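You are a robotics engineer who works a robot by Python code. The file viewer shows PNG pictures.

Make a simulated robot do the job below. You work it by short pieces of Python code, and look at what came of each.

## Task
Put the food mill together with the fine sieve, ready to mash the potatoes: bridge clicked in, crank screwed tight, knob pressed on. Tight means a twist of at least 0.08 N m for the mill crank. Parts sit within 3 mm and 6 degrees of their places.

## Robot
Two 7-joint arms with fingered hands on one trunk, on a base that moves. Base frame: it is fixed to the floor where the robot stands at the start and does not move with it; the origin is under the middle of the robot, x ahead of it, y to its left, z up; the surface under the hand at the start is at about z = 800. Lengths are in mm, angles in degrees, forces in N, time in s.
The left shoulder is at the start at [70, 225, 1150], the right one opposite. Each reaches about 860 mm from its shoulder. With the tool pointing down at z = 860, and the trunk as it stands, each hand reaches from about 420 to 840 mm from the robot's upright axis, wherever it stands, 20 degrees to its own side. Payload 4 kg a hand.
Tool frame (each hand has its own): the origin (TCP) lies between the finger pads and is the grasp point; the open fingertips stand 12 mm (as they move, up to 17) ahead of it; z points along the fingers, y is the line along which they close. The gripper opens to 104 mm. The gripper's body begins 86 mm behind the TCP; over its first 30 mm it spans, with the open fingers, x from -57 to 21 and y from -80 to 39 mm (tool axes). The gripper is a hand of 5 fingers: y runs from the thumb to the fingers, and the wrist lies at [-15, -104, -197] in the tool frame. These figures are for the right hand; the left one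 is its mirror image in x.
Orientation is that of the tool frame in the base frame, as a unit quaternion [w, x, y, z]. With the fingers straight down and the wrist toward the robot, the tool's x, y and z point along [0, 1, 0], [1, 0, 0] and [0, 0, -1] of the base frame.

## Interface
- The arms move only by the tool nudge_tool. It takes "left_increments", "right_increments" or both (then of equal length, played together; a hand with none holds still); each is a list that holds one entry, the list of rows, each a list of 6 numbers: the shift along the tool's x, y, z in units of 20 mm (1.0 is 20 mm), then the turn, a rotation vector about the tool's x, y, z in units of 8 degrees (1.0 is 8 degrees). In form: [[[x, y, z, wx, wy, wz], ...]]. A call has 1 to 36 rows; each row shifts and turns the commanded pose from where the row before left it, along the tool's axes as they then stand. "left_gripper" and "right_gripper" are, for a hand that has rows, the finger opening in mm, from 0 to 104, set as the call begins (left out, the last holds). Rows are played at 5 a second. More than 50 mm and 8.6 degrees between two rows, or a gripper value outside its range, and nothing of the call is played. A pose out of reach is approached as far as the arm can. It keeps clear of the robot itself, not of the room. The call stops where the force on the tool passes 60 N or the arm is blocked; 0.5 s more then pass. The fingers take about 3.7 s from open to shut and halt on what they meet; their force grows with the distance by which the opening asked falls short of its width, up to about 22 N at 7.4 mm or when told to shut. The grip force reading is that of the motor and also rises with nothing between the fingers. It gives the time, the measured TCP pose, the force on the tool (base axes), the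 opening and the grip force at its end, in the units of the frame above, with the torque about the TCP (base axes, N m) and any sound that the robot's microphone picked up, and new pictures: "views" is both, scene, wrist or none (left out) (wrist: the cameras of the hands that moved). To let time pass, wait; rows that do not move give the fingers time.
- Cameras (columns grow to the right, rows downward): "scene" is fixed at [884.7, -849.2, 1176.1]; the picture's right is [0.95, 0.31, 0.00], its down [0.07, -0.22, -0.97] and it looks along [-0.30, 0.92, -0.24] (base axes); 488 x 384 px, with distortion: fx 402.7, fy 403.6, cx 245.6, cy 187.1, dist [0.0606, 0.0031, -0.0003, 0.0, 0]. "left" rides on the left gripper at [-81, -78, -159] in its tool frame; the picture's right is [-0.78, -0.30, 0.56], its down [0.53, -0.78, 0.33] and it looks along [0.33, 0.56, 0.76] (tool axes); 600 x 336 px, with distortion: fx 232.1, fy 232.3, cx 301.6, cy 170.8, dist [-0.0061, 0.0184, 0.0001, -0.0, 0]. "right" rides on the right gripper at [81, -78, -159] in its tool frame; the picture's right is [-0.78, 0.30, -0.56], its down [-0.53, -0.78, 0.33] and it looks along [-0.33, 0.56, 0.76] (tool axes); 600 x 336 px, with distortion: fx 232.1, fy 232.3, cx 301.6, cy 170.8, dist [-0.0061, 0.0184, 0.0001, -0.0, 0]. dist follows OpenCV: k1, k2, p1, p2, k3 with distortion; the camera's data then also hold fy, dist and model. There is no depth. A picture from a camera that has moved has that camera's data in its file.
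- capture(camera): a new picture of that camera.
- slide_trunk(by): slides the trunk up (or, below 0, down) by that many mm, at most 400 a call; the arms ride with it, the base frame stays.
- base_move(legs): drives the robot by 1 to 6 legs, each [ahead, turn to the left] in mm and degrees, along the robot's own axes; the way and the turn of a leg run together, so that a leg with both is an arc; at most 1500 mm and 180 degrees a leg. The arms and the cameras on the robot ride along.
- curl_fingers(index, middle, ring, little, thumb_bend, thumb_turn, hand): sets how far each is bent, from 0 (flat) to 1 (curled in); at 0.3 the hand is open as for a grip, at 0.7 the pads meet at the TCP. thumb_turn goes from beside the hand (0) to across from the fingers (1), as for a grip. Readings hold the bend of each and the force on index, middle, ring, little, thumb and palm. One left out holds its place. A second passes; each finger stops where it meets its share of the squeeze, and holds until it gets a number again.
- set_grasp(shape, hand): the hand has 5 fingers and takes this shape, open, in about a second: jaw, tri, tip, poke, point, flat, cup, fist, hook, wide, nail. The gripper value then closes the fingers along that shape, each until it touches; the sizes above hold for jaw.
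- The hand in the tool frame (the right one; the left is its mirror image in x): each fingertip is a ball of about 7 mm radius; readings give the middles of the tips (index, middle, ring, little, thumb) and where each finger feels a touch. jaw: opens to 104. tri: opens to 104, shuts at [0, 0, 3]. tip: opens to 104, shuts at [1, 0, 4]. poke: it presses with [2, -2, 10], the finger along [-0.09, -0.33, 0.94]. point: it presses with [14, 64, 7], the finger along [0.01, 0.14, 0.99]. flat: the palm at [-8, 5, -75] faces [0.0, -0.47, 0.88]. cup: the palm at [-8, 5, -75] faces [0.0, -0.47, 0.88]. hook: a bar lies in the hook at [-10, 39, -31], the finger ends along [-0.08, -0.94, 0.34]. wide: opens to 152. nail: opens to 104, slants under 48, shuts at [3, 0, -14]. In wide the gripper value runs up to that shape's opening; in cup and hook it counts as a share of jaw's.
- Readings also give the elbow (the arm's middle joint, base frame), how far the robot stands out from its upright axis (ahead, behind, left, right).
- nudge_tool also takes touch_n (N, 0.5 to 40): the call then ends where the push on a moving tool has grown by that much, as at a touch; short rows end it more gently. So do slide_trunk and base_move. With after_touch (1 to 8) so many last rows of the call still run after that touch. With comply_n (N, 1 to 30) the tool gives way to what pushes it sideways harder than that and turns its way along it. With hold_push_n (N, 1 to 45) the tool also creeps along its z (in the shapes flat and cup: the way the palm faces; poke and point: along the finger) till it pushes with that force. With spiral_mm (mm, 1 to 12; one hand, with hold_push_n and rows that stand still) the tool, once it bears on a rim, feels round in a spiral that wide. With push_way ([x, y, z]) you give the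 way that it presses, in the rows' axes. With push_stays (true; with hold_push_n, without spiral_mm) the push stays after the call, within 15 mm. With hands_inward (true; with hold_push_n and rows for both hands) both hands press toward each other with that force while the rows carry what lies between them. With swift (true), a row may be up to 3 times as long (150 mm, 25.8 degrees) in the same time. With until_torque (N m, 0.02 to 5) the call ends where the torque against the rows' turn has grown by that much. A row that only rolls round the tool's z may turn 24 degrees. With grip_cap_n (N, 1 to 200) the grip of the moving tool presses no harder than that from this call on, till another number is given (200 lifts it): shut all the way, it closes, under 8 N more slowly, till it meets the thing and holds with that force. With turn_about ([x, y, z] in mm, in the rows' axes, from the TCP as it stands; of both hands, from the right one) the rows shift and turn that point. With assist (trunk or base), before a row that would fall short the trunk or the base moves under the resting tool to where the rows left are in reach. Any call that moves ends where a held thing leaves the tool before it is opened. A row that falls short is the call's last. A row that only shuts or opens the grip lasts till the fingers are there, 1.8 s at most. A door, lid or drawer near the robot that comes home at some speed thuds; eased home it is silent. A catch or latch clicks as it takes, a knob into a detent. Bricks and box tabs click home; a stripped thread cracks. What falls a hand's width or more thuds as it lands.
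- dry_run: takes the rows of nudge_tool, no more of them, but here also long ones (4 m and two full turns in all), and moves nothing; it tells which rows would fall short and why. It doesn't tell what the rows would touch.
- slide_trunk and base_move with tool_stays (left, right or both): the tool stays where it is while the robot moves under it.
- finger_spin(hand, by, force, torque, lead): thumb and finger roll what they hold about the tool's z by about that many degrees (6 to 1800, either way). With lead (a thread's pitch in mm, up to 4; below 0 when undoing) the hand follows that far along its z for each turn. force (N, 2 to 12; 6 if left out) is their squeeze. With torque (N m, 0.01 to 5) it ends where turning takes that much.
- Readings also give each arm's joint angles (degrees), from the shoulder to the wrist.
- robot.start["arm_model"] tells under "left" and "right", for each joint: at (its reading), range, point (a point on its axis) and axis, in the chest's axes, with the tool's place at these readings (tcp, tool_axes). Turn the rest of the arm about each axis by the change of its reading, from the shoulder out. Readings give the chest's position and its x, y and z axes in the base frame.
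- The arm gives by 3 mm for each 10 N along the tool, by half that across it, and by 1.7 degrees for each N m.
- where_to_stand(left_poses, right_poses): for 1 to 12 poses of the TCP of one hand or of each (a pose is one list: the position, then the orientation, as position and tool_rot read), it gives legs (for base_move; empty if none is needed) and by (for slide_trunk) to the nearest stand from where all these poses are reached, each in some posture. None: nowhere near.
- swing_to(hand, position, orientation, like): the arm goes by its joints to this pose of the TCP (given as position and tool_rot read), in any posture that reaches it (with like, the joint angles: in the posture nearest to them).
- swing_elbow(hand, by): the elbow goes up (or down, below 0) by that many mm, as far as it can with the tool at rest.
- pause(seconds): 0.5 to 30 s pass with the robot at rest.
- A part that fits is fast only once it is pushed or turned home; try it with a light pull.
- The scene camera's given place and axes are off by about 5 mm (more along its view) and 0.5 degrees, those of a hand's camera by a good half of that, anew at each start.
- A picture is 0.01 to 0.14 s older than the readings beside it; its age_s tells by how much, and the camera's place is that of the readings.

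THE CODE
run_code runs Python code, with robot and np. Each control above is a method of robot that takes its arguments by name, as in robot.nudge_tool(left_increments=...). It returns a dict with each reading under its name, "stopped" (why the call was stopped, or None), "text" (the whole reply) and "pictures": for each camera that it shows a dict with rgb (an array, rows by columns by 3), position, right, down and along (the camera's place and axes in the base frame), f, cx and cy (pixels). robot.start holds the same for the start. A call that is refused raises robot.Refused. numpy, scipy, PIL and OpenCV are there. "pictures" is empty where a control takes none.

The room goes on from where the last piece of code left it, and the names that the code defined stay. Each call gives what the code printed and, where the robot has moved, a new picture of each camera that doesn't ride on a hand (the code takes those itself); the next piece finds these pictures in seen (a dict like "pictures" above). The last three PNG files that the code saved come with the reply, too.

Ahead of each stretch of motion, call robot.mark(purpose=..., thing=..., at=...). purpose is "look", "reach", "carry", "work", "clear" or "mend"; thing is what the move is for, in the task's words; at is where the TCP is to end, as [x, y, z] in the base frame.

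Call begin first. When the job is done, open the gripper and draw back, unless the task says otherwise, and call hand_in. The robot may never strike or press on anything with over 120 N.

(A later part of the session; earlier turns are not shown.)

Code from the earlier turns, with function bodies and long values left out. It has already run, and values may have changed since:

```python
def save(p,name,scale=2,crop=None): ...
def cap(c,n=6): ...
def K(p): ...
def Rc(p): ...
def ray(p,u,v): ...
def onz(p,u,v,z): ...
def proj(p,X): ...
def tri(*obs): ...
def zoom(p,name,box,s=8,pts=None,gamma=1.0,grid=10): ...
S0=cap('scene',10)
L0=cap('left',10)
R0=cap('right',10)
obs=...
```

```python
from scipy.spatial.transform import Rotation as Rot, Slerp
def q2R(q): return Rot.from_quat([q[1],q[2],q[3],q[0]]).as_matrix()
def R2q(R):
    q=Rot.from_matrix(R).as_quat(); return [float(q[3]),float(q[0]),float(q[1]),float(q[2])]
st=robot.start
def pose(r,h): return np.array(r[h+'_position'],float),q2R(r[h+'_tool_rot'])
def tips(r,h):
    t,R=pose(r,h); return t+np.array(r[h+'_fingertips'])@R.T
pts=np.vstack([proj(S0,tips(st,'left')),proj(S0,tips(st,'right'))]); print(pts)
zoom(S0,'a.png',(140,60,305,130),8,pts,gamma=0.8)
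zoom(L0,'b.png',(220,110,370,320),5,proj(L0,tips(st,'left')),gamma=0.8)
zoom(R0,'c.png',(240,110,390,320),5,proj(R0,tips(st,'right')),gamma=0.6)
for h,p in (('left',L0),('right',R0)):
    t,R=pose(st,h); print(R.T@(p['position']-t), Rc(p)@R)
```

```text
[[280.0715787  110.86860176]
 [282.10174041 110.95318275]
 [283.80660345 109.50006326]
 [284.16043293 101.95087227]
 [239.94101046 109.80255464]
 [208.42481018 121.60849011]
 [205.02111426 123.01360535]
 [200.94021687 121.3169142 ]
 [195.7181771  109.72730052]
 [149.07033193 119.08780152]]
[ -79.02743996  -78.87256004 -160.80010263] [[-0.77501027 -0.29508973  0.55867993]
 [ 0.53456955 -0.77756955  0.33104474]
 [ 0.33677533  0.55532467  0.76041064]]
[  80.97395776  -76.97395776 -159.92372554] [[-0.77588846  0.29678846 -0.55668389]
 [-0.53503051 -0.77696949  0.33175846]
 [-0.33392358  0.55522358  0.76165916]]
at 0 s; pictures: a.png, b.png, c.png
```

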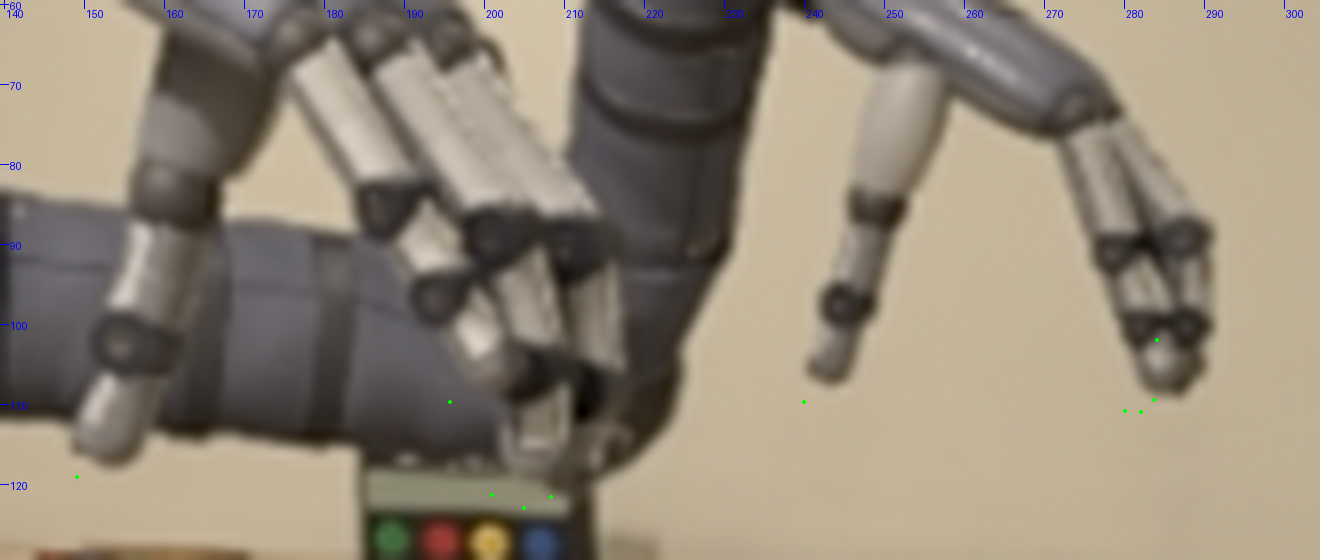

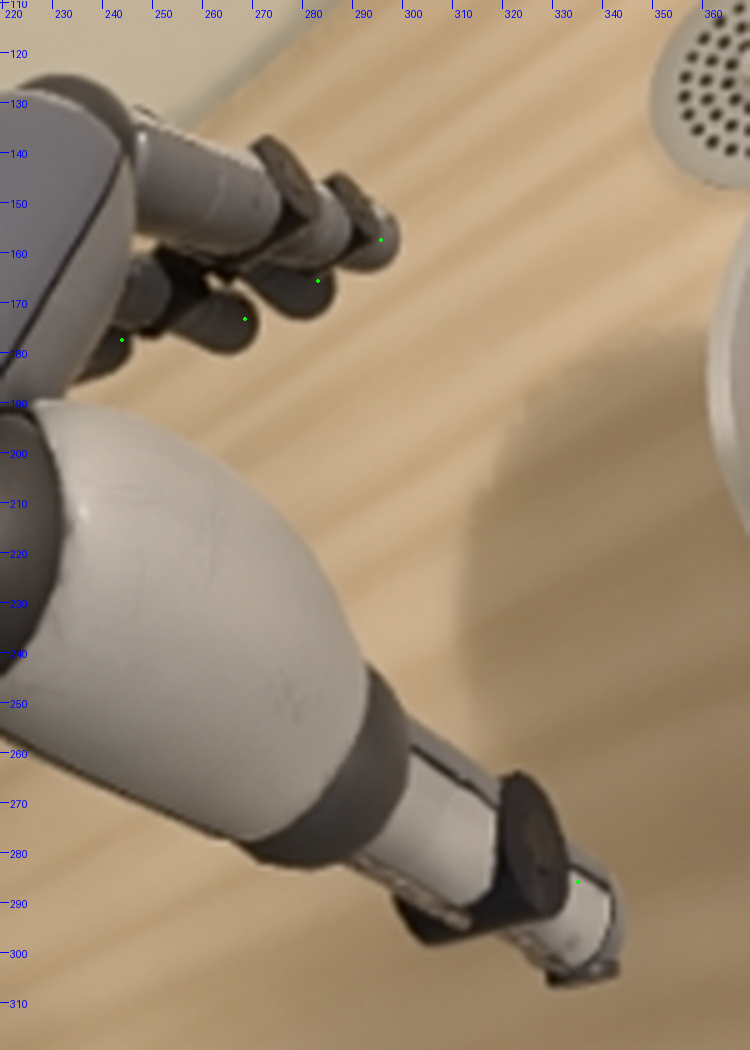

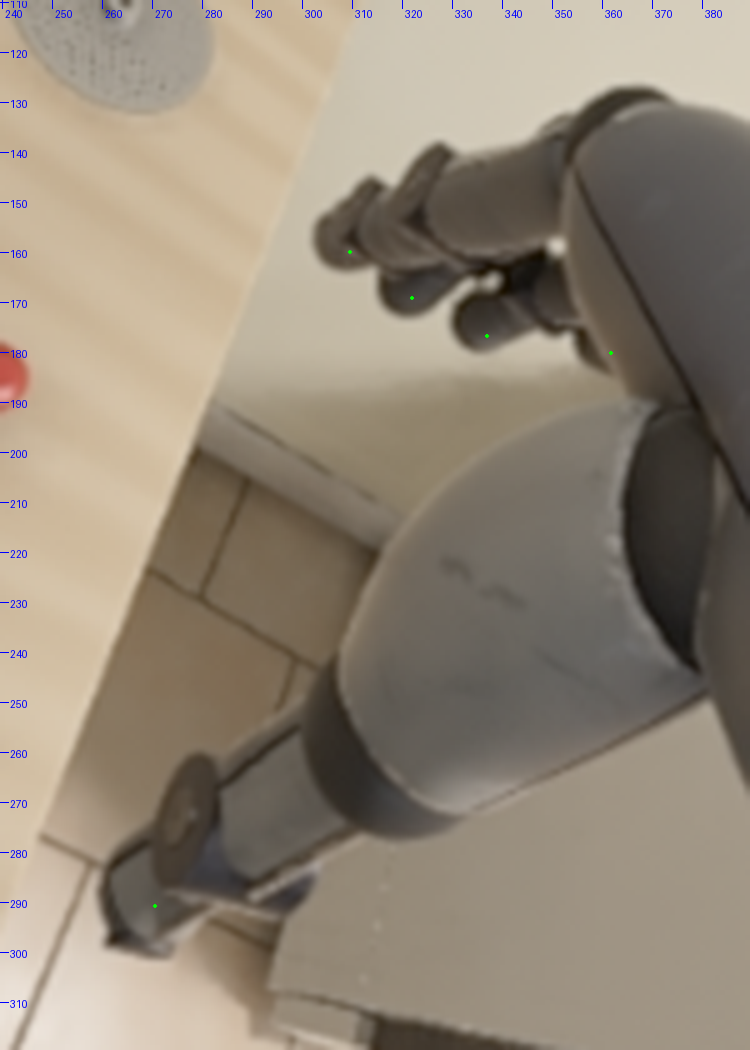

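```python
from scipy.optimize import least_squares
S0['cam']='scene';L0['cam']='left';R0['cam']='right'
CAL={'scene':np.zeros(6),'left':np.zeros(6),'right':np.zeros(6)}
def corr(p,c=None,dp=None):
    c=CAL[p['cam']] if c is None else c
    R=Rc(p); q=dict(p)
    q['position']=np.array(p['position'])+R.T@c[:3]+(0 if dp is None else dp)
    R2=Rot.from_rotvec(np.radians(c[3:])).as_matrix()@R
    q['right'],q['down'],q['along']=R2; return q
tl=tips(st,'left');tr=tips(st,'right')
known=[(S0,tr[4],153,113.5,.7),(S0,tl[4],243.2,105,.7),(S0,tr[3],200.3,105.3,1),(S0,tr[2],205.3,115.7,1),
(L0,tl[0],293.3,157.3,1.5),(L0,tl[1],280,166.8,1.5),(L0,tl[2],264.8,173.5,1.5),
(R0,tr[0],308.7,157,1.5),(R0,tr[1],321.5,166.5,1.5),(R0,tr[2],336,173.3,1.5)]
def fproj(p,X):
    Xc=Rc(p)@(np.asarray(X)-p['position']);x=Xc[0]/Xc[2];y=Xc[1]/Xc[2];k=p['dist'];r2=x*x+y*y
    g=1+k[0]*r2+k[1]*r2*r2
    return np.array([p['f']*(x*g+2*k[2]*x*y+k[3]*(r2+2*x*x))+p['cx'],p['fy']*(y*g+k[2]*(r2+2*y*y)+2*k[3]*x*y)+p['cy']])
same=[['fine','coarse'],['b_n-','b_n+','b_f-','b_f+'],['lug_f+','lug_f-','lug_n-','lug_n+'],['foot','foot2']]
fixed=[]
def BA(verbose=True):
    names=list(obs); X0=[tri(*[(corr(o[0]),o[1],o[2]) for o in obs[k]])[0] for k in names]
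    cams=['scene','left','right']
    pics={}
    for k in names:
        for o in obs[k]: pics[id(o[0])]=o[0]
    for o in known: pics[id(o[0])]=o[0]
    hp=[i for i in pics if pics[i]['cam']!='scene']
    n=len(names)
    def res(v):
        c=dict(zip(cams,v[:18].reshape(3,6)));X=dict(zip(names,v[18:18+3*n].reshape(-1,3)));D=dict(zip(hp,v[18+3*n:].reshape(-1,3)))
        Q={i:corr(p,c[p['cam']],D.get(i)) for i,p in pics.items()}
        r=[c['scene']/[4,4,8,.5,.5,.5],c['left']/[2,2,3,.25,.25,.25],c['right']/[2,2,3,.25,.25,.25],v[18+3*n:]/0.5]
        for k in names:
            for o in obs[k]:
                s=o[3] if len(o)>3 else (1.0 if k.startswith(('lug','foot','knob','pin')) else 0.35)
                r.append((fproj(Q[id(o[0])],X[k])-o[1:3])/s)
        for p,Y,u,w,s in known: r.append((fproj(Q[id(p)],Y)-[u,w])/s)
        for g in same:
            z=np.array([X[k][2] for k in g]); r.append((z-z.mean())/0.4)
        for k,ax,val,s in fixed: r.append([(X[k][ax]-val)/s])
        return np.concatenate(r)
    v0=np.concatenate([CAL[c] for c in cams]+X0+[np.zeros(3*len(hp))])
    s=least_squares(res,v0,loss='soft_l1',f_scale=2)
    C=np.linalg.inv(s.jac.T@s.jac);sd=np.sqrt(np.diag(C))
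    for i,c in enumerate(cams):
        CAL[c]=s.x[6*i:6*i+6]
        if verbose: print(c,CAL[c].round(2),sd[6*i:6*i+6].round(2))
    X=dict(zip(names,s.x[18:18+3*n].reshape(-1,3)))
    for j,i in enumerate(hp): pics[i]['dp']=s.x[18+3*n+3*j:18+3*n+3*j+3]
    if verbose:
        for i,k in enumerate(names):
            print(k,X[k].round(1),sd[18+3*i:21+3*i].round(1),[round(float(np.linalg.norm(fproj(corr(o[0],None,o[0].get('dp')),X[k])-o[1:3])),1) for o in obs[k]])
        print('cost',s.cost,len(s.fun),len(s.x))
    return X
X=BA()
```

```text
scene [-3.24  1.26  3.52  0.57  0.34  0.18] [2.59 2.29 4.73 0.15 0.17 0.15]
left [ 2.34 -0.02  3.19 -0.    0.02 -0.22] [1.17 1.04 1.85 0.16 0.18 0.16]
right [ 0.34  1.55 -1.22  0.13 -0.17 -0.12] [1.13 1.11 1.44 0.17 0.18 0.15]
fine [ 895.7 -147.5  813.8] [2.3 1.6 2.3] [0.0, 0.1, 0.2]
bridge [903.1 -42.5 813.1] [2.4 1.4 2.3] [0.0, 0.1, 0.1]
crank [850.7  34.5 816. ] [2.1 1.3 2.3] [0.1, 0.2, 0.2]
coarse [834.5 147.1 813.8] [2.1 1.5 2.3] [0.2, 0.2, 0.3]
b_n- [796.4 -57.5 801.3] [1.9 1.4 2.3] [0.3, 0.4, 0.9]
b_n+ [796.  -33.8 801.3] [1.9 1.3 2.3] [0.4, 0.1, 0.6]
b_f- [1011.7  -51.5  801.1] [2.9 1.6 2.4] [0.4, 0.1, 0.3]
b_f+ [1010.8  -28.4  801.4] [2.9 1.6 2.4] [0.2, 0.1, 0.2]
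pin [779.8   9.5 826.3] [2.4 2.  2.9] [0.2, 0.1]
shafttop [ 508.4 -209.6  919.9] [1.  1.2 1.6] [0.1, 0.1]
knobtop [ 663.5 -178.9  835.6] [2.  2.2 2.7] [0.4, 0.4]
foot [605.9   8.5 804. ] [1.9 1.9 2.9] [0.4, 0.2]
foot2 [505.1 176.4 803.9] [1.8 2.  2.9] [0.4, 0.2]
blade1 [ 563.4 -200.4  818.4] [1.2 1.4 2. ] [0.2, 0.2]
lug_f+ [704.7 137.7 949.5] [1.8 1.4 1.8] [0.3, 0.7, 0.6]
lug_f- [705.  106.4 949.6] [1.8 1.4 1.8] [0.5, 0.8, 0.6]
lug_n- [502.1 102.6 949.6] [1.4 1.4 1.8] [0.7, 0.1]
lug_n+ [501.5 135.5 949.6] [1.4 1.5 1.8] [0.4, 0.1]
cost 15.937011233585693 148 78
at 0 s; pictures: none, as the robot has not moved
```

```python
from scipy.ndimage import map_coordinates
def C(p): return corr(p,None,p.get('dp'))
def circ(c,r,a): 
    a=np.radians(a); return np.stack([c[0]+r*np.cos(a),c[1]+r*np.sin(a),np.full(len(a),c[2])],1)
def edgepts(p,c,r,angs,w=2.5,thr=4):
    q=C(p);U=proj(q,circ(c,r,angs));U2=proj(q,circ(c,r,np.array(angs)+.5));out=[]
    H,W=p['rgb'].shape[:2]
    for u,u2 in zip(U,U2):
        if not(4<u[0]<W-5 and 4<u[1]<H-5): continue
        t=u2-u;t/=np.linalg.norm(t);n=np.array([t[1],-t[0]])
        s=np.arange(-w-.5,w+.51,.1);pp=u+np.outer(s,n)
        v=np.stack([map_coordinates(p['rgb'][...,k],[pp[:,1],pp[:,0]],order=1) for k in range(3)],1)
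        g=np.linalg.norm(v[10:]-v[:-10],axis=1);i=g.argmax()
        if g[i]>thr and 0<i<len(g)-1:
            m=g>0.7*g[i]; j0=i;j1=i
            while j0>0 and m[j0-1]:j0-=1
            while j1<len(g)-1 and m[j1+1]:j1+=1
            out.append(u+n*(s[5+j0]+s[5+j1])/2)
    return np.array(out)
def fitcirc(views,c,r,fixz=None,w=2.5,it=3,fixr=None):
    v=np.array([*c,r],float)
    for _ in range(it):
        E=[(C(p),edgepts(p,v[:3],v[3],a,w)) for p,a in views]
        rays=[ray(q,*u) for q,U in E for u in U]
        O=np.array([x[0] for x in rays]);D=np.array([x[1] for x in rays])
        def res(v):
            z=v[2] if fixz is None else fixz
            Pp=O+D*((z-O[:,2])/D[:,2])[:,None]
            dd=Pp[:,:2]-v[:2];nn=np.linalg.norm(dd,axis=1)
            wgt=1/np.sqrt(1+((dd/nn[:,None]*D[:,:2]).sum(1)/D[:,2])**2)
            return np.r_[(nn-v[3])*wgt,0 if fixz is None else v[2]-fixz,0 if fixr is None else 100*(v[3]-fixr)]
        s=least_squares(res,v,loss='soft_l1',f_scale=.4);v=s.x
    return v.round(2),round(float(np.median(abs(s.fun))),2),len(O)
A=np.arange(0,360,5.)
print('rim in',fitcirc([(L0,A),(R0,A)],[603.3,120.5,938],98))
print('rim out',fitcirc([(L0,A),(R0,A)],[603.3,120.5,938],107))
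for u in [(407.5,192),(485.5,195),(445,162),(448,225.3)]: print(onz(C(L0),*u,870))
for u in [(20,69),(90,107),(40,136)]: print(onz(C(R0),*u,870))
print('hole',fitcirc([(L0,A),(R0,A)],[603.3,120.5,866],51,w=4))
print('fine',fitcirc([(L0,A),(R0,A),(S0,A)],[895.7,-147.5,801.5],58))
print('coarse',fitcirc([(L0,A),(R0,A),(S0,A)],[834.5,147.1,801.5],58))
```

```text
rim in (array([603.86, 121.62, 938.31,  98.68]), 0.14, 104)
rim out (array([604.01, 121.54, 938.32, 105.87]), 0.18, 100)
[628.83672835 165.51031045 870.        ]
[571.79823934  80.55246177 870.        ]
[642.49010934  92.36116717 870.        ]
[556.34275983 144.23549705 870.        ]
[631.51799523 156.03089342 870.        ]
[632.76515461  76.34091925 870.        ]
[563.64135456  83.29809735 870.        ]
hole (array([604.87, 121.41, 854.79,  52.78]), 0.39, 110)
fine (array([ 896.15, -147.79,  801.22,   60.96]), 0.49, 190)
coarse (array([834.5 , 146.21, 800.41,  61.28]), 0.5, 195)
at 0 s; pictures: none, as the robot has not moved
```

```python
print('hole',fitcirc([(L0,A),(R0,A)],[604,121.5,856],53,w=2))
print('ledge',fitcirc([(L0,A),(R0,np.arange(-100,100,4.))],[604,121.5,856],62.5,w=2))
pts=np.vstack([circ([604,121.5,z],r,A) for z,r in [(938.3,98.7),(938.3,105.9),(856,52.8),(856,62.5),(878,63)]])
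zoom(L0,'a.png',(350,90,570,285),5,proj(C(L0),pts))
zoom(S0,'b.png',(210,160,320,260),9,proj(C(S0),pts))
# rotor heights
def zon(p,u,v,xy):
    o,d=ray(C(p),u,v); t=((np.array(xy)-o[:2])@d[:2])/(d[:2]@d[:2]); Q=o+t*d; return round(Q[2],1),round(float(np.cross(d[:2]/np.linalg.norm(d[:2]),Q[:2]-xy)),1)
for nm,u in dict(top=(166.3,223.3),sh=(166.5,229.5),shL=(164.3,240),shR=(169.9,240),hubtop=(168,257.5),hubL=(161.6,265),hubR=(175,265),hubbot=(168.3,270),standtop=(168.5,279),thL=(165,226),thR=(167.8,226)).items(): print(nm,zon(S0,*u,X['shafttop'][:2]))
for nm,u in dict(L=(242,273),R=(257.3,273),bL=(244.3,286),bR=(255,286),top=(249.6,269)).items(): print('knob',nm,zon(S0,*u,X['knobtop'][:2]))
for nm,u in dict(L=(353.4,253),R=(363.3,253)).items(): print('crank',nm,zon(S0,*u,X['crank'][:2]))
for nm,u in dict(L=(323.2,250),R=(326.6,250)).items(): print('pin',nm,zon(S0,*u,X['pin'][:2]))
print('boss',fitcirc([(L0,A)],X['fine'],9,fixz=813.8,w=1.5))
print('hub',fitcirc([(L0,A),(R0,A)],X['crank'],10,fixz=816,w=1.5))
print('bboss',fitcirc([(L0,A)],X['bridge'],13,fixz=813,w=1.5))
for u in [(419,36.3),(414.2,40.3),(453.5,61.3),(447.8,65.8)]: print(onz(C(L0),*u,810))
```

```text
hole (array([604.68, 121.42, 855.3 ,  52.62]), 0.29, 113)
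ledge (array([604.72, 121.56, 860.95,  61.55]), 0.42, 105)
top (np.float64(920.5), 0.2)
sh (np.float64(908.1), 0.3)
shL (np.float64(887.4), 5.3)
shR (np.float64(886.5), -5.1)
hubtop (np.float64(851.1), -0.1)
hubL (np.float64(836.8), 12.6)
hubR (np.float64(834.3), -12.7)
hubbot (np.float64(825.1), 0.4)
standtop (np.float64(806.1), 0.8)
thL (np.float64(915.3), 2.8)
thR (np.float64(914.9), -2.4)
knob L (np.float64(828.7), 13.8)
knob R (np.float64(828.9), -15.3)
knob bL (np.float64(801.7), 9.4)
knob bR (np.float64(801.9), -11.1)
knob top (np.float64(836.8), -0.6)
crank L (np.float64(807.2), 10.1)
crank R (np.float64(810.0), -11.0)
pin L (np.float64(815.4), 3.1)
pin R (np.float64(816.1), -4.3)
boss (array([ 895.13, -147.04,  813.8 ,    9.89]), 0.16, 59)
hub (array([849.05,  34.16, 816.  ,  10.51]), 0.52, 119)
bboss (array([902.84, -41.39, 813.  ,  13.64]), 0.4, 61)
[962.85352955 -47.76316568 810.        ]
[962.18789733 -35.38965347 810.        ]
[843.73436579 -50.50735914 810.        ]
[842.65131756 -38.02367519 810.        ]
at 0 s; pictures: a.png, b.png
```

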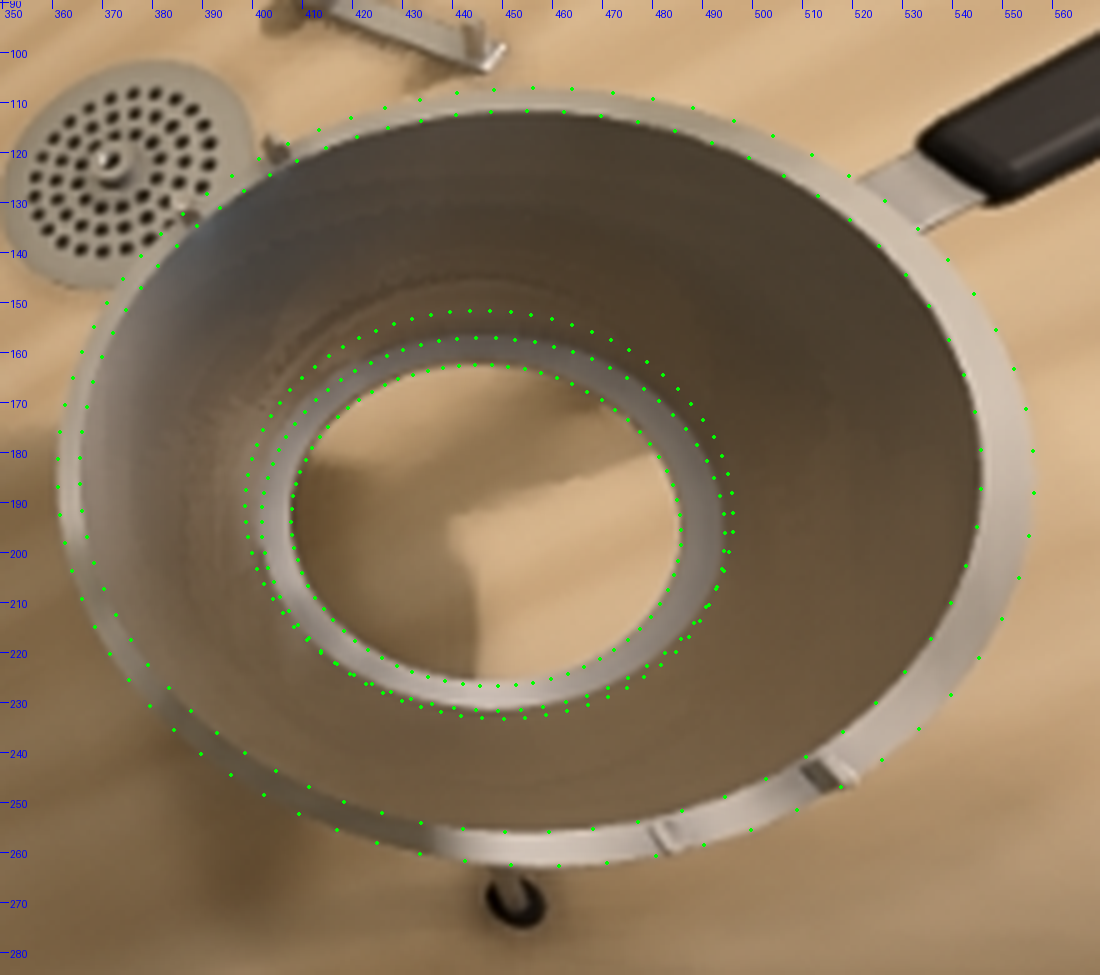

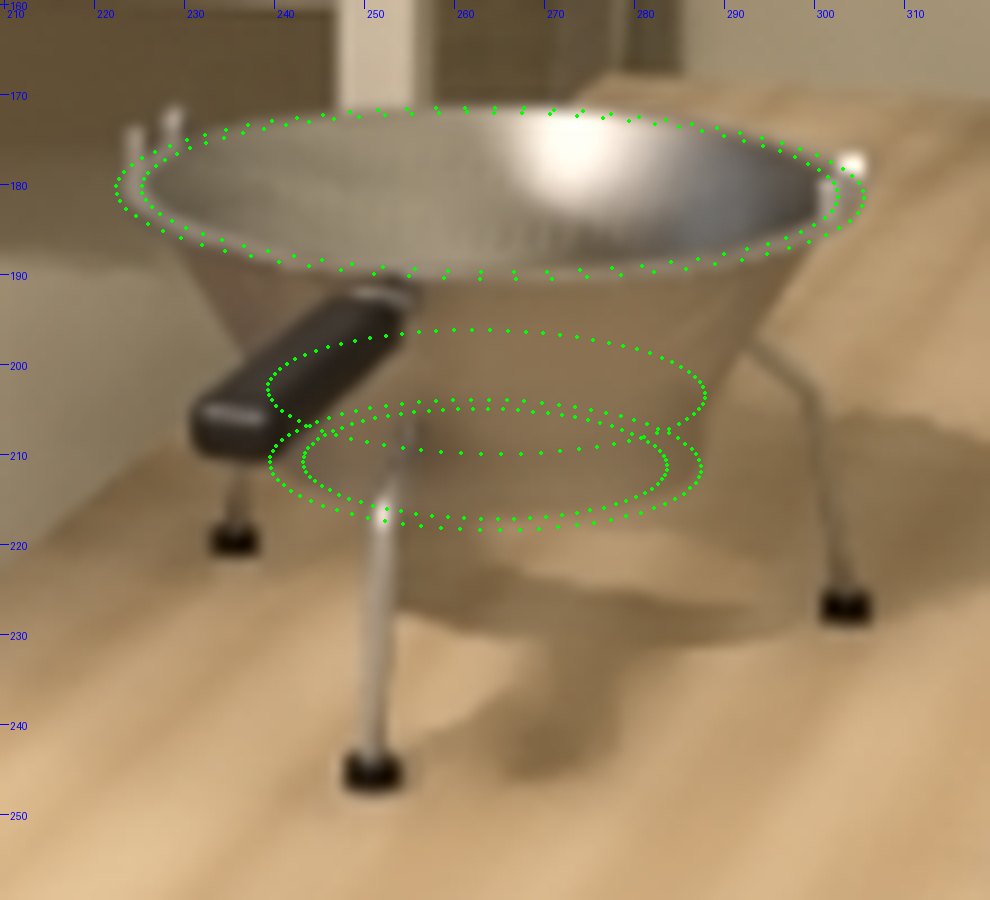

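```python
def Rd(psi,pitch=0,roll=0):
    a=np.radians(psi); R=np.array([[-np.sin(a),np.cos(a),0],[np.cos(a),np.sin(a),0],[0,0,-1.]])
    return R@Rot.from_rotvec(np.radians([pitch,roll,0])).as_matrix()
def PQ(p,psi): return [*map(float,p),*R2q(Rd(psi))]
poses=[PQ([896,-147.5,812],20),PQ([604,121.5,873],60),PQ([508,-210,895],30),PQ([903,-42.5,810],91),PQ([604,121.5,1000],91),PQ([850,34.5,812],90),PQ([663.5,-179,828],30)]
print(robot.where_to_stand(right_poses=poses)['text'])
print(robot.where_to_stand(right_poses=poses[:3])['text'])
AM=st['arm_model']
def FK(h,q):
    m=AM[h];T=np.eye(4);pts=[]
    for i in range(7):
        a=np.array(m['axis'][i]);p=np.array(m['point'][i]);pts.append(T[:3,:3]@p+T[:3,3])
        R=Rot.from_rotvec(a/np.linalg.norm(a)*np.radians(q[i]-m['at'][i])).as_matrix();J=np.eye(4);J[:3,:3]=R;J[:3,3]=p-R@p;T=T@J
    return T[:3,:3]@m['tcp']+T[:3,3],T[:3,:3]@np.array(m['tool_axes']).T,np.array(pts)
def IK(h,p,R,chest,q0=None):
    m=AM[h];q0=np.array(m['at'] if q0 is None else q0,float);rg=np.array(m['range'])
    def res(q):
        t,RR,_=FK(h,q)
        mar=np.minimum(q-rg[:,0],rg[:,1]-q)
        return np.r_[t+chest-p,300*Rot.from_matrix(RR.T@R).as_rotvec(),.002*(q-q0),.02*np.maximum(0,25-mar)]
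    s=least_squares(res,np.clip(q0,rg[:,0]+.1,rg[:,1]-.1),bounds=(rg[:,0],rg[:,1]))
    return s.x,np.linalg.norm(s.fun[:6]),FK(h,s.x)[2]+chest
for ch in ([200,0,1150],[230,0,1150],[230,0,1250],[260,0,1200]):
    print(ch);q=None
    for ps in poses:
        q,e,pts=IK('right',np.array(ps[:3]),q2R(ps[3:]),np.array(ch),q);print('  ',ps[:3],q.round(0),round(e,1),pts[3].round(0))
```

```text
legs: [[0.0, 18.4], [237.2, 0.0], [0.0, 11.6]]
by: -300.0
legs: [[0.0, 33.7], [270.4, 0.0], [0.0, -18.7]]
by: 0.0
[200, 0, 1150]
   [896.0, -147.5, 812.0] [  81.   30. -101.   68. -111.   39. -149.] 0.0 [ 562. -371. 1100.]
   [604.0, 121.5, 873.0] [  84.   14.  -99.  111. -127.   56. -131.] 0.0 [ 593. -283. 1112.]
   [508.0, -210.0, 895.0] [ 107.   85. -126.  144. -121.   46. -143.] 53.1 [ 315. -552. 1152.]
   [903.0, -42.5, 810.0] [  85.    2. -147.   23. -164.  -61. -103.] 58.8 [ 597. -225. 1102.]
   [604.0, 121.5, 1000.0] [ 143.   -8. -141.  103. -147.  -25.  -85.] 0.0 [ 477. -168. 1401.]
   [850.0, 34.5, 812.0] [  93.   -1. -147.   45. -164.  -45.  -99.] 43.0 [ 600. -210. 1153.]
   [663.5, -179.0, 828.0] [  96.   58. -123.  124. -139.   40. -120.] 0.0 [ 458. -497. 1159.]
[230, 0, 1150]
   [896.0, -147.5, 812.0] [  71.   34.  -85.   78. -123.   48. -148.] 0.0 [ 569. -395. 1060.]
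   [604.0, 121.5, 873.0] [  73.   14.  -90.  116. -133.   67. -133.] 0.0 [ 611. -283. 1054.]
   [508.0, -210.0, 895.0] [ 108.   91. -128.  144. -116.   45. -152.] 74.9 [ 314. -555. 1142.]
   [903.0, -42.5, 810.0] [  89.    5. -147.   36. -164.  -55. -104.] 51.3 [ 629. -243. 1130.]
   [604.0, 121.5, 1000.0] [ 145.   -7. -138.  109. -145.  -21.  -86.] 0.0 [ 497. -172. 1410.]
   [850.0, 34.5, 812.0] [  97.    1. -147.   56. -164.  -39.  -99.] 35.0 [ 629. -219. 1176.]
   [663.5, -179.0, 828.0] [  93.   62. -121.  130. -143.   44. -118.] 0.0 [ 471. -508. 1148.]
[230, 0, 1250]
   [896.0, -147.5, 812.0] [  64.   29.  -89.   66. -126.   36. -148.] 0.0 [ 568. -368. 1120.]
   [604.0, 121.5, 873.0] [  70.   13. -104.  109. -144.   54. -127.] 0.0 [ 605. -278. 1134.]
   [508.0, -210.0, 895.0] [  -5.   80.  -43.  144. -164.   44. -130.] 26.4 [ 308. -548. 1179.]
   [903.0, -42.5, 810.0] [  76.    1. -147.   23. -164.  -54. -109.] 51.1 [ 616. -223. 1152.]
   [604.0, 121.5, 1000.0] [ 128.   -7. -139.  109. -142.   -8. -100.] 0.0 [ 565. -169. 1439.]
   [850.0, 34.5, 812.0] [  83.   -2. -147.   42. -164.  -39. -105.] 36.5 [ 624. -205. 1192.]
   [663.5, -179.0, 828.0] [  33.   58.  -68.  119. -151.   48. -141.] 0.0 [ 411. -495. 1095.]
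[260, 0, 1200]
   [896.0, -147.5, 812.0] [  59.   35.  -75.   82. -134.   50. -147.] 0.0 [ 572. -399. 1059.]
   [604.0, 121.5, 873.0] [  71.   13.  -99.  118. -142.   64. -125.] 0.0 [ 637. -278. 1091.]
   [508.0, -210.0, 895.0] [  84.   93. -128.  144. -149.   31. -138.] 73.8 [ 325. -555. 1188.]
   [903.0, -42.5, 810.0] [  87.    6. -147.   44. -164.  -47. -108.] 43.4 [ 658. -251. 1169.]
   [604.0, 121.5, 1000.0] [ 138.   -7. -135.  115. -142.   -9.  -93.] 0.0 [ 557. -173. 1434.]
   [850.0, 34.5, 812.0] [  94.    1. -147.   60. -164.  -33. -103.] 27.4 [ 660. -221. 1205.]
   [663.5, -179.0, 828.0] [  45.   65.  -79.  130. -151.   52. -132.] 0.0 [ 445. -515. 1092.]
at 0 s; pictures: scene
```

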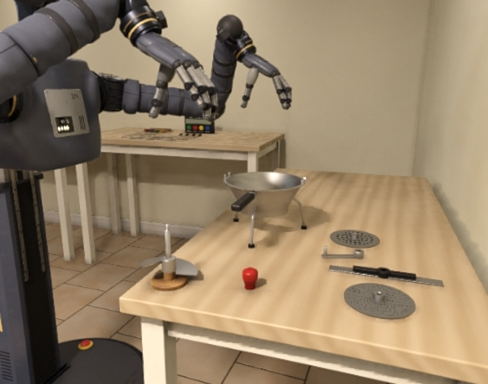

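```python
def _rot(a,t):
    Kx=np.array([[0,-a[2],a[1]],[a[2],0,-a[0]],[-a[1],a[0],0]]);return np.eye(3)+np.sin(t)*Kx+(1-np.cos(t))*Kx@Kx
_AM={h:dict(ax=[np.array(a)/np.linalg.norm(a) for a in AM[h]['axis']],pt=np.array(AM[h]['point']),at=np.array(AM[h]['at']),tcp=np.array(AM[h]['tcp']),ta=np.array(AM[h]['tool_axes']).T) for h in AM}
def FK(h,q):
    m=_AM[h];R=np.eye(3);t=np.zeros(3);pts=[];dq=np.radians(np.array(q)-m['at'])
    for i in range(7):
        p=m['pt'][i];pts.append(R@p+t);J=_rot(m['ax'][i],dq[i]);t=t+R@(p-J@p);R=R@J
    return R@m['tcp']+t,R@m['ta'],np.array(pts)
rng=np.random.default_rng(0)
def sols(h,p,R,ch,n=8):
    rg=np.array(AM[h]['range']);out=[]
    for i in range(n):
        q0=np.array([70,25,-80,80,rng.uniform(-150,150),rng.choice([-70,70]),rng.uniform(-160,160)])
        q,e,pts=IK(h,np.array(p,float),R,np.array(ch,float),q0)
        if e<1 and not any(np.abs(q[4:]-o[0][4:]).max()<60 for o in out): out.append((q.round(0),pts[3].round(0)))
    return out
ch=[230,0,1150]
for h,p,psi in [('right',[903,-42.5,810],91),('right',[903,-42.5,810],60),('right',[903,-42.5,810],-89),('right',[604,121.5,960],91),('right',[604,121.5,960],-89),('right',[850,34.5,812],45),('right',[850,34.5,812],109),('right',[508,-210,895],120),('right',[508,-210,895],90),('right',[604,121.5,960],120),
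  ('left',[903,-42.5,810],-89),('left',[604,121.5,960],-89),('left',[850,34.5,812],-71),('left',[508,-210,895],-70),('left',[896,-147.5,812],-35),('left',[663,-179,828],-50)]:
    print(h,p,psi)
    for s in sols(h,p,Rd(psi),ch): print('     ',*s)
```

```text
right [903, -42.5, 810] 91
      [ 74.  -3. -57.  10. -88.  76.  92.] [ 619. -191. 1073.]
      [  80.   -3. -123.   10.  -21.   71.   89.] [ 621. -191. 1080.]
      [ 72.  -6. -12.  10.  47. -79. -89.] [ 618. -186. 1070.]
right [903, -42.5, 810] 60
      [ 64.  15. -62.  54.  77. -58. -33.] [ 594. -293. 1015.]
      [  88.   15. -118.   54.  -49.   34.  139.] [ 622. -294. 1128.]
right [903, -42.5, 810] -89
right [604, 121.5, 960] 91
      [ 60.   6. -58. 110.  69. -86.  -3.] [ 590. -245.  994.]
      [ 129.    2. -128.  110.  -30.   15.  148.] [ 565. -222. 1347.]
      [ 122.    7. -121.  110.  124.  -21.  -11.] [ 585. -248. 1315.]
right [604, 121.5, 960] -89
      [ 105.  -23. -102.   74.  -70.  114.    3.] [ 587.  -78. 1222.]
right [850, 34.5, 812] 45
      [ 65.  15. -76.  74.  57. -53.  13.] [ 595. -294. 1019.]
      [  93.   11. -123.   74.  -95.   25. -152.] [ 627. -271. 1158.]
right [850, 34.5, 812] 109
      [ 77.  -5. -94.  21. -54.  76.  88.] [ 619. -176. 1078.]
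      [ 72.  -6. -65.  21.  97. -81. -90.] [ 613. -172. 1059.]
right [508, -210, 895] 120
      [ 51.  75. -61. 134. 112. -75. -68.] [ 385. -540. 1095.]
      [ 73.  77. -85. 134. -66.  70. 109.] [ 390. -542. 1125.]
right [508, -210, 895] 90
      [ 66.  88. -80. 142. 104. -53. -45.] [ 331. -554. 1140.]
      [ 68.  88. -82. 142. -76.  53. 135.] [ 331. -554. 1140.]
right [604, 121.5, 960] 120
      [ 109.    8. -110.   97.  139.  -45.  -55.] [ 613. -252. 1252.]
      [ 75.   9. -72.  97. -82.  76. 145.] [ 620. -256. 1073.]
left [903, -42.5, 810] -89
left [604, 121.5, 960] -89
      [ 84.  61. -81. 128. 105. -60. -25.] [ 478.  503. 1133.]
      [ 113.   58. -115.  128.  -65.   46.  148.] [ 476.  497. 1215.]
left [850, 34.5, 812] -71
      [  84.   22. -107.   67.  -63.   39.  139.] [ 610.  332. 1112.]
      [ 66.  22. -73.  67.  88. -56. -36.] [ 588.  332. 1029.]
left [508, -210, 895] -70
      [ 86.  -6. -98. 113.  52. -63.  59.] [ 625.  170. 1124.]
      [  74.   -5.  -91.  113. -132.   72. -129.] [ 614.  175. 1060.]
left [896, -147.5, 812] -35
      [ 76. -10. -94.  39.  69. -44.  23.] [ 612.  147. 1072.]
left [663, -179, 828] -50
      [  82.    1. -105.   96.   48.  -54.   62.] [ 627.  211. 1102.]
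      [  87.   -1. -110.   96. -131.   50. -113.] [ 629.  203. 1129.]
at 0 s; pictures: none, as the robot has not moved
```

```python
print('corner',onz(C(S0),119.8,298,800),onz(C(R0),232.5,314,800),onz(C(R0),316,99,800))
print('base front',[onz(C(S0),*u,z).round(0) for u in [(143,356),(125,342),(85,345)] for z in (200,300)])
def IKb(h,p,R,base,q0=None):
    Rz=_rot(np.array([0,0,1.]),np.radians(base[2]));o=np.array([base[0],base[1],base[3] if len(base)>3 else 1150.])
    q,e,pts=IK(h,Rz.T@(np.array(p)-o),Rz.T@R,np.zeros(3),q0);return q,e,pts@Rz.T+o
seq=[([896,-147.5,812],-35),([604,121.5,1000],-60),([604,121.5,873],-60),([508,-210,895],-70),([508,-210,1050],-70),([604,121.5,1050],-70),([604,121.5,945],-70),([903,-42.5,810],-88.5),([604,121.5,950],-89),([850,34.5,812],-70),([604,121.5,975],-30),([604,121.5,975],-150),([663.5,-179,828],-50)]
for s,th in [(200,-20),(180,-25),(200,-25),(160,-30)]:
    t=np.radians(th);b=[s*np.sin(t)/t,s*(1-np.cos(t))/t,th];print(s,th,np.round(b));q=None
    for p,psi in seq:
        q,e,pts=IKb('left',p,Rd(psi),b,q);print('  ',p,psi,q.round(0),round(e,1),pts[3].round(0))
```

```text
corner [ 454.5282188  -291.32485321  800.        ] [ 451.23583116 -288.56074041  800.        ] [1088.37186226 -274.29324494  800.        ]
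base front [array([105., 274., 200.]), array([185., 159., 300.]), array([ -8., 324., 200.]), array([ 84., 204., 300.]), array([-142.,  263.,  200.]), array([-37., 149., 300.])]
200 -20 [196. -35. -20.]
   [896, -147.5, 812] -35 [ 57.  23. -55.  69.  41. -61.  23.] 0.0 [627. 168. 989.]
   [604, 121.5, 1000] -60 [ 72. 105. -62. 143. 101. -56.  -0.] 0.0 [ 393.  478. 1180.]
   [604, 121.5, 873] -60 [ 59. 101. -83. 142.  71. -35.   6.] 0.0 [ 418.  473. 1174.]
   [508, -210, 895] -70 [ 68.  22. -84. 131.  43. -80.  55.] 0.0 [ 649.  152. 1037.]
   [508, -210, 1050] -70 [ 87.  18. -66. 129.  70. -90.  57.] 0.0 [ 667.  122. 1140.]
   [604, 121.5, 1050] -70 [ 96.  99. -72. 137. 113. -70.  -9.] 0.0 [ 421.  473. 1153.]
   [604, 121.5, 945] -70 [ 86. 102. -88. 141.  98. -52. -15.] 0.0 [ 402.  477. 1155.]
   [903, -42.5, 810] -88.5 [ 72.  34. -80.  48. 113. -61. -66.] 0.0 [ 652.  216. 1065.]
   [604, 121.5, 950] -89 [ 75.  98. -77. 134. 113. -57. -40.] 0.0 [ 427.  471. 1162.]
   [850, 34.5, 812] -70 [ 69.  57. -84.  82. 101. -44. -35.] 0.0 [ 603.  339. 1082.]
   [604, 121.5, 975] -30 [ 60. 100. -55. 144.  79. -61.  40.] 39.9 [ 423.  471. 1180.]
   [604, 121.5, 975] -150 [ -35.  112.   29.  118.  141.  -79. -101.] 0.0 [ 527.  405. 1250.]
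   [663.5, -179, 828] -50 [-66. 147.  28. 120. 164.  23. -42.] 107.7 [ 646.  224. 1249.]
180 -25 [174. -39. -25.]
   [896, -147.5, 812] -35 [ 55.  29. -52.  70.  43. -60.  21.] 0.0 [622. 164. 992.]
   [604, 121.5, 1000] -60 [ 75. 112. -67. 141. 104. -55.  -6.] 0.0 [ 371.  462. 1185.]
   [604, 121.5, 873] -60 [ 65. 108. -90. 140.  77. -32.  -1.] 0.0 [ 401.  457. 1185.]
   [508, -210, 895] -70 [ 71.  31. -85. 133.  44. -77.  57.] 0.0 [ 649.  156. 1056.]
   [508, -210, 1050] -70 [ 89.  27. -68. 131.  72. -87.  56.] 0.0 [ 663.  130. 1152.]
   [604, 121.5, 1050] -70 [102. 105. -78. 135. 114. -73. -13.] 0.0 [ 407.  458. 1139.]
   [604, 121.5, 945] -70 [ 94. 110. -95. 138. 100. -55. -20.] 0.0 [ 382.  463. 1142.]
   [903, -42.5, 810] -88.5 [ 73.  40. -83.  46. 119. -61. -70.] 0.0 [ 647.  204. 1074.]
   [604, 121.5, 950] -89 [ 76. 105. -79. 132. 117. -58. -46.] 0.0 [ 410.  457. 1170.]
   [850, 34.5, 812] -70 [ 70.  63. -86.  80. 107. -43. -40.] 0.0 [ 596.  327. 1093.]
   [604, 121.5, 975] -30 [ 48. 115. -50. 144.  82. -47.  38.] 32.3 [ 387.  449. 1242.]
   [604, 121.5, 975] -150 [ -19.  108.   13.  117.  139.  -82. -102.] 0.0 [ 513.  397. 1242.]
   [663.5, -179, 828] -50 [-66. 147.  25. 117. 164.  24. -39.] 86.0 [ 645.  181. 1248.]
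200 -25 [194. -43. -25.]
   [896, -147.5, 812] -35 [ 53.  32. -52.  76.  41. -62.  25.] 0.0 [636. 175. 987.]
   [604, 121.5, 1000] -60 [ 78. 116. -69. 144. 106. -55.  -7.] 1.2 [ 369.  460. 1184.]
   [604, 121.5, 873] -60 [ 69. 111. -95. 143.  76. -32.  -2.] 0.0 [ 400.  457. 1185.]
   [508, -210, 895] -70 [ 72.  29. -87. 136.  43. -79.  61.] 0.0 [ 669.  142. 1058.]
   [508, -210, 1050] -70 [ 90.  26. -68. 133.  72. -89.  61.] 0.0 [ 682.  117. 1156.]
   [604, 121.5, 1050] -70 [106. 108. -79. 138. 115. -75. -12.] 0.0 [ 412.  456. 1130.]
   [604, 121.5, 945] -70 [ 98. 114. -98. 142. 100. -57. -20.] 0.0 [ 380.  460. 1131.]
   [903, -42.5, 810] -88.5 [ 73.  44. -86.  55. 119. -57. -66.] 0.0 [ 661.  226. 1080.]
   [604, 121.5, 950] -89 [ 77. 109. -81. 135. 117. -57. -46.] 0.0 [ 410.  456. 1173.]
   [850, 34.5, 812] -70 [ 70.  66. -88.  86. 105. -41. -37.] 0.0 [ 607.  336. 1099.]
   [604, 121.5, 975] -30 [ 48. 119. -51. 144.  87. -44.  32.] 46.0 [ 388.  442. 1257.]
   [604, 121.5, 975] -150 [-11. 104.   7. 121. 137. -83. -99.] 0.0 [ 519.  406. 1228.]
   [663.5, -179, 828] -50 [-66. 147.  24. 121. 164.  28. -40.] 86.9 [ 665.  176. 1248.]
160 -30 [153. -41. -30.]
   [896, -147.5, 812] -35 [ 53.  35. -49.  70.  45. -59.  20.] 0.0 [615. 159. 996.]
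   [604, 121.5, 1000] -60 [ 79. 119. -71. 139. 107. -55. -11.] 0.0 [ 353.  447. 1185.]
   [604, 121.5, 873] -60 [ 70. 114. -95. 137.  84. -32.  -9.] 0.0 [ 383.  442. 1188.]
   [508, -210, 895] -70 [ 73.  40. -86. 135.  45. -73.  58.] 0.0 [ 644.  160. 1072.]
   [508, -210, 1050] -70 [ 91.  37. -69. 133.  75. -84.  56.] 0.0 [ 655.  140. 1163.]
   [604, 121.5, 1050] -70 [108. 112. -81. 133. 113. -77. -16.] 0.0 [ 397.  441. 1122.]
   [604, 121.5, 945] -70 [ 101.  117. -100.  136.  101.  -60.  -24.] 0.0 [ 365.  446. 1120.]
   [903, -42.5, 810] -88.5 [ 73.  45. -85.  44. 123. -61. -73.] 0.0 [ 641.  189. 1081.]
   [604, 121.5, 950] -89 [ 76. 112. -80. 129. 120. -58. -51.] 0.0 [ 395.  441. 1179.]
   [850, 34.5, 812] -70 [ 69.  68. -87.  78. 112. -43. -45.] 0.0 [ 589.  313. 1102.]
   [604, 121.5, 975] -30 [ 44. 127. -54. 144.  83. -35.  36.] 23.0 [ 360.  416. 1292.]
   [604, 121.5, 975] -150 [ 13.  96. -13. 115. 132. -92. -97.] 0.0 [ 501.  398. 1182.]
   [663.5, -179, 828] -50 [ 22.  23. -25. 116.  24. -87.  16.] 0.0 [499. 157. 871.]
at 0 s; pictures: none, as the robot has not moved
```

```python
seq=[([896,-147.5,900],40),([896,-147.5,812],40),([604,121.5,1000],75),([604,121.5,873],75),([508,-210,1000],90),([508,-210,895],90),([604,121.5,1050],90),([604,121.5,945],90),([903,-42.5,810],91.5),([604,121.5,950],91),([850,34.5,812],90),([604,121.5,975],170),([604,121.5,975],90),([604,121.5,975],20),([663.5,-179,828],50)]
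for s,th in [(185,25),(205,18),(220,12)]:
    t=np.radians(th);b=[s*np.sin(t)/t,s*(1-np.cos(t))/t,th];print(s,th,np.round(b));q=[70,30,-75,70,60,-60,0]
    for p,psi in seq:
        q,e,pts=IKb('right',p,Rd(psi),b,q);print('  ',p,psi,q.round(0),round(e,1),pts[3].round(0))
    q,e,pts=IKb('left',[569,234,1123],Rd(0),b);print('  left',q.round(0),round(e,1),pts[3].round(0))
b=[202,32,18]
q1=IKb('right',[896,-147.5,900],Rd(40),b,[75,30,-80,70,60,-60,0])[0];q0=np.array(AM['right']['at'])
Rz=_rot(np.array([0,0,1.]),np.radians(18))
for f in np.linspace(0,1,11):
    t,R,pts=FK('right',q0+(q1-q0)*f);print((Rz@t+[202,32,1150]).round(0),(Rz@R[:,2]).round(2))
```

```text
185 25 [179.  40.  25.]
   [896, -147.5, 900] 40 [ 64.  75. -67.  85.  89. -51.  -9.] 0.0 [ 556. -380. 1113.]
   [896, -147.5, 812] 40 [ 56.  72. -70.  80.  89. -39. -12.] 0.0 [ 562. -370. 1088.]
   [604, 121.5, 1000] 75 [ 80.  54. -68. 132.  78. -71.  27.] 0.0 [ 632. -281. 1120.]
   [604, 121.5, 873] 75 [ 64.  55. -77. 130.  57. -59.  27.] 0.0 [ 615. -293. 1064.]
   [508, -210, 1000] 90 [110. 132. -87. 139. 125. -90. -52.] 0.0 [ 270. -450. 1079.]
   [508, -210, 895] 90 [ 72. 131. -96. 139. 122. -53. -78.] 0.0 [ 272. -453. 1212.]
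   [604, 121.5, 1050] 90 [105.  56. -88. 124. 102. -60.   5.] 0.0 [ 624. -291. 1204.]
   [604, 121.5, 945] 90 [ 94.  57. -96. 127.  86. -50.   7.] 0.0 [ 628. -293. 1161.]
   [903, -42.5, 810] 91.5 [ 69.  48. -76.  48. 118. -68. -78.] 0.0 [ 635. -253. 1069.]
   [604, 121.5, 950] 91 [ 72.  55. -70. 127.  83. -63.   4.] 0.0 [ 625. -289. 1094.]
   [850, 34.5, 812] 90 [ 59.  48. -62.  69. 100. -63. -57.] 0.0 [ 621. -261. 1037.]
   [604, 121.5, 975] 170 [ 88.  38. -84.  98. 126. -91. -83.] 0.0 [ 664. -188. 1144.]
   [604, 121.5, 975] 90 [ 83.  56. -77. 127.  87. -61.   6.] 0.0 [ 628. -290. 1129.]
   [604, 121.5, 975] 20 [104.  39. -99. 137.  61. -91. 104.] 0.0 [ 656. -200. 1211.]
   [663.5, -179, 828] 50 [  89.  108. -115.  126.   79.  -32.   -8.] 0.0 [ 394. -460. 1144.]
  left [104.  29. -72. 119.  80. -91.  65.] 0.0 [ 348.  523. 1231.]
205 18 [202.  32.  18.]
   [896, -147.5, 900] 40 [ 65.  65. -65.  86.  82. -55.  -4.] 0.0 [ 564. -394. 1093.]
   [896, -147.5, 812] 40 [ 57.  62. -68.  81.  81. -44.  -7.] 0.0 [ 564. -385. 1064.]
   [604, 121.5, 1000] 75 [ 80.  42. -69. 129.  75. -73.  29.] 0.0 [ 644. -277. 1111.]
   [604, 121.5, 873] 75 [ 64.  43. -78. 127.  55. -62.  27.] 0.0 [ 622. -291. 1044.]
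   [508, -210, 1000] 90 [102. 123. -85. 142. 127. -81. -51.] 0.0 [ 275. -483. 1118.]
   [508, -210, 895] 90 [  87.  123. -103.  142.  112.  -60.  -65.] 0.0 [ 270. -484. 1153.]
   [604, 121.5, 1050] 90 [110.  44. -94. 122. 104. -54.   6.] 0.0 [ 628. -293. 1235.]
   [604, 121.5, 945] 90 [  99.   44. -102.  125.   86.  -45.   11.] 0.0 [ 640. -290. 1186.]
   [903, -42.5, 810] 91.5 [ 72.  39. -80.  48. 117. -66. -76.] 0.0 [ 640. -265. 1069.]
   [604, 121.5, 950] 91 [ 75.  44. -74. 124.  81. -64.   6.] 0.0 [ 637. -288. 1091.]
   [850, 34.5, 812] 90 [ 62.  39. -66.  68.  97. -63. -55.] 0.0 [ 627. -268. 1031.]
   [604, 121.5, 975] 170 [ 88.  26. -84.  94. 126. -91. -82.] 0.0 [ 667. -188. 1143.]
   [604, 121.5, 975] 90 [ 80.  44. -74. 125.  84. -65.   8.] 0.0 [ 641. -287. 1112.]
   [604, 121.5, 975] 20 [103.  28. -97. 133.  62. -91. 105.] 0.0 [ 660. -198. 1215.]
   [663.5, -179, 828] 50 [  84.   97. -112.  128.   71.  -31.    3.] 0.0 [ 416. -482. 1145.]
  left [110.  41. -74. 128.  85. -91.  70.] 0.0 [ 370.  535. 1243.]
220 12 [218.  23.  12.]
   [896, -147.5, 900] 40 [ 67.  56. -65.  86.  78. -57.  -2.] 0.0 [ 570. -402. 1079.]
   [896, -147.5, 812] 40 [ 59.  54. -67.  81.  76. -47.  -5.] 0.0 [ 567. -393. 1047.]
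   [604, 121.5, 1000] 75 [ 80.  31. -70. 125.  73. -75.  29.] 0.0 [ 648. -275. 1105.]
   [604, 121.5, 873] 75 [ 65.  33. -80. 124.  55. -64.  27.] 0.0 [ 624. -290. 1034.]
   [508, -210, 1000] 90 [112. 113. -94. 144. 124. -80. -44.] 0.7 [ 298. -508. 1107.]
   [508, -210, 895] 90 [ 103.  115. -115.  144.  106.  -64.  -56.] 0.0 [ 280. -507. 1114.]
   [604, 121.5, 1050] 90 [ 116.   34. -100.  119.  108.  -47.    5.] 0.0 [ 621. -293. 1271.]
   [604, 121.5, 945] 90 [ 106.   33. -109.  121.   89.  -38.   12.] 0.0 [ 640. -283. 1221.]
   [903, -42.5, 810] 91.5 [ 74.  30. -85.  46. 119. -65. -76.] 0.0 [ 643. -269. 1072.]
   [604, 121.5, 950] 91 [ 79.  34. -78. 121.  80. -62.   8.] 0.0 [ 642. -289. 1099.]
   [850, 34.5, 812] 90 [ 65.  30. -70.  65.  97. -63. -54.] 0.0 [ 629. -271. 1032.]
   [604, 121.5, 975] 170 [ 89.  16. -85.  90. 126. -91. -83.] 0.0 [ 664. -188. 1146.]
   [604, 121.5, 975] 90 [ 79.  33. -74. 121.  82. -67.   9.] 0.0 [ 644. -285. 1102.]
   [604, 121.5, 975] 20 [102.  18. -95. 129.  62. -91. 105.] 0.0 [ 657. -199. 1214.]
   [663.5, -179, 828] 50 [  86.   88. -113.  129.   65.  -33.   11.] 0.0 [ 432. -498. 1140.]
  left [115.  52. -76. 135.  90. -91.  73.] 0.0 [ 382.  540. 1248.]
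[ 768.   24. 1124.] [ 0.  0. -1.]
[ 722.   81. 1112.] [-0.34  0.32 -0.89]
[ 683.  123. 1142.] [-0.61  0.59 -0.52]
[ 681.  145. 1203.] [-0.65  0.76  0.  ]
[ 728.  140. 1265.] [-0.37  0.78  0.5 ]
[ 816.  108. 1293.] [0.14 0.65 0.75]
[ 914.   52. 1268.] [0.66 0.4  0.63]
[ 987.  -15. 1189.] [0.97 0.13 0.19]
[1009.  -78. 1080.] [ 0.93 -0.06 -0.37]
[ 973. -124.  973.] [ 0.55 -0.11 -0.83]
[ 896. -147.  900.] [-0. -0. -1.]
at 0 s; pictures: none, as the robot has not moved
```

```python
def show(r,h='right'):
    t,R=pose(r,h)
    print('stopped:',r['stopped'],'| t',r['time_s'],'| pos',t,'psi %.1f'%np.degrees(np.arctan2(R[1,1],R[0,1])),'z',R[:,2].round(3),'| F',r[h+'_contact_force'],'T',r[h+'_torque'],'| w',r[h+'_gripper_width'],'ff',r[h+'_finger forces'],'\n  q',r[h+'_joint angles'],'elbow',r[h+'_elbow'],'\n  tips',r[h+'_fingertips'])
q1=IKb('right',[600.5,-411.4,920],Rd(20),[0,0,0],[72,65,-72,86,82,-55,0])[0];print(q1.round())
robot.mark(purpose='reach',thing='fine sieve',at=[896,-147.5,920])
try:
    r=robot.swing_to(hand='right',position=[600.5,-411.4,920],orientation=R2q(Rd(20)),like=[float(x) for x in q1]); print(r['text'])
except robot.Refused as e: print('refused',e)
```

```text
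[ 71.  68. -71.  85.  86. -54.  -6.]
time_s: 4.9
left_position: [570.0, 232.6, 1122.0]
left_tool_rot: [0.001, 0.707, 0.707, 0.0]
left_contact_force: [-0.7, -0.6, 1.1]
left_torque: [-0.02, 0.0, 0.02]
left_gripper_width: 103.5
left_finger_force: 0.0
left_shape: jaw
left_bend: [0.3, 0.3, 0.3, 0.3, 0.3, 0.97]
left_finger forces: [0.0, 0.0, 0.0, 0.0, 0.0, 0.0]
left_fingertips: [[-5.8, 57.8, 2.8], [10.8, 59.5, 3.8], [28.0, 60.2, 0.7], [43.3, 57.2, -19.1], [0.2, -58.3, 1.8]]
left_joint angles: [77.5, 40.5, -39.7, 103.0, 56.7, -108.1, 40.6]
left_elbow: [325.9, 429.7, 1107.7]
right_position: [600.5, -410.3, 919.5]
right_tool_rot: [-0.002, 0.573, 0.819, -0.001]
right_contact_force: [0.6, -0.2, 0.1]
right_torque: [0.0, -0.01, -0.01]
right_gripper_width: 103.8
right_finger_force: 0.1
right_shape: jaw
right_bend: [0.3, 0.3, 0.3, 0.3, 0.3, 0.97]
right_finger forces: [0.0, 0.0, 0.0, 0.0, 0.1, 0.0]
right_fingertips: [[5.7, 58.2, 3.4], [-11.2, 59.0, 4.6], [-27.9, 58.9, 0.5], [-43.0, 56.9, -19.5], [-0.1, -58.7, 1.4]]
right_joint angles: [69.4, 68.1, -67.7, 85.1, 85.8, -55.7, -5.5]
right_elbow: [205.9, -522.3, 1106.7]
trunk travel left (down, up): [-645.0, 295.0]
robot x, y, heading: [3.6, 0.9, 0.3]
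stands out: [679.0, 270.0, 511.0, 590.0]
chest position: [0.5, -0.2, 1150.0]
chest axes: [[1.0, 0.0, -0.0001], [0.0, 1.0, 0.0002], [0.0001, -0.0002, 1.0]]
at 5 s; pictures: scene
```

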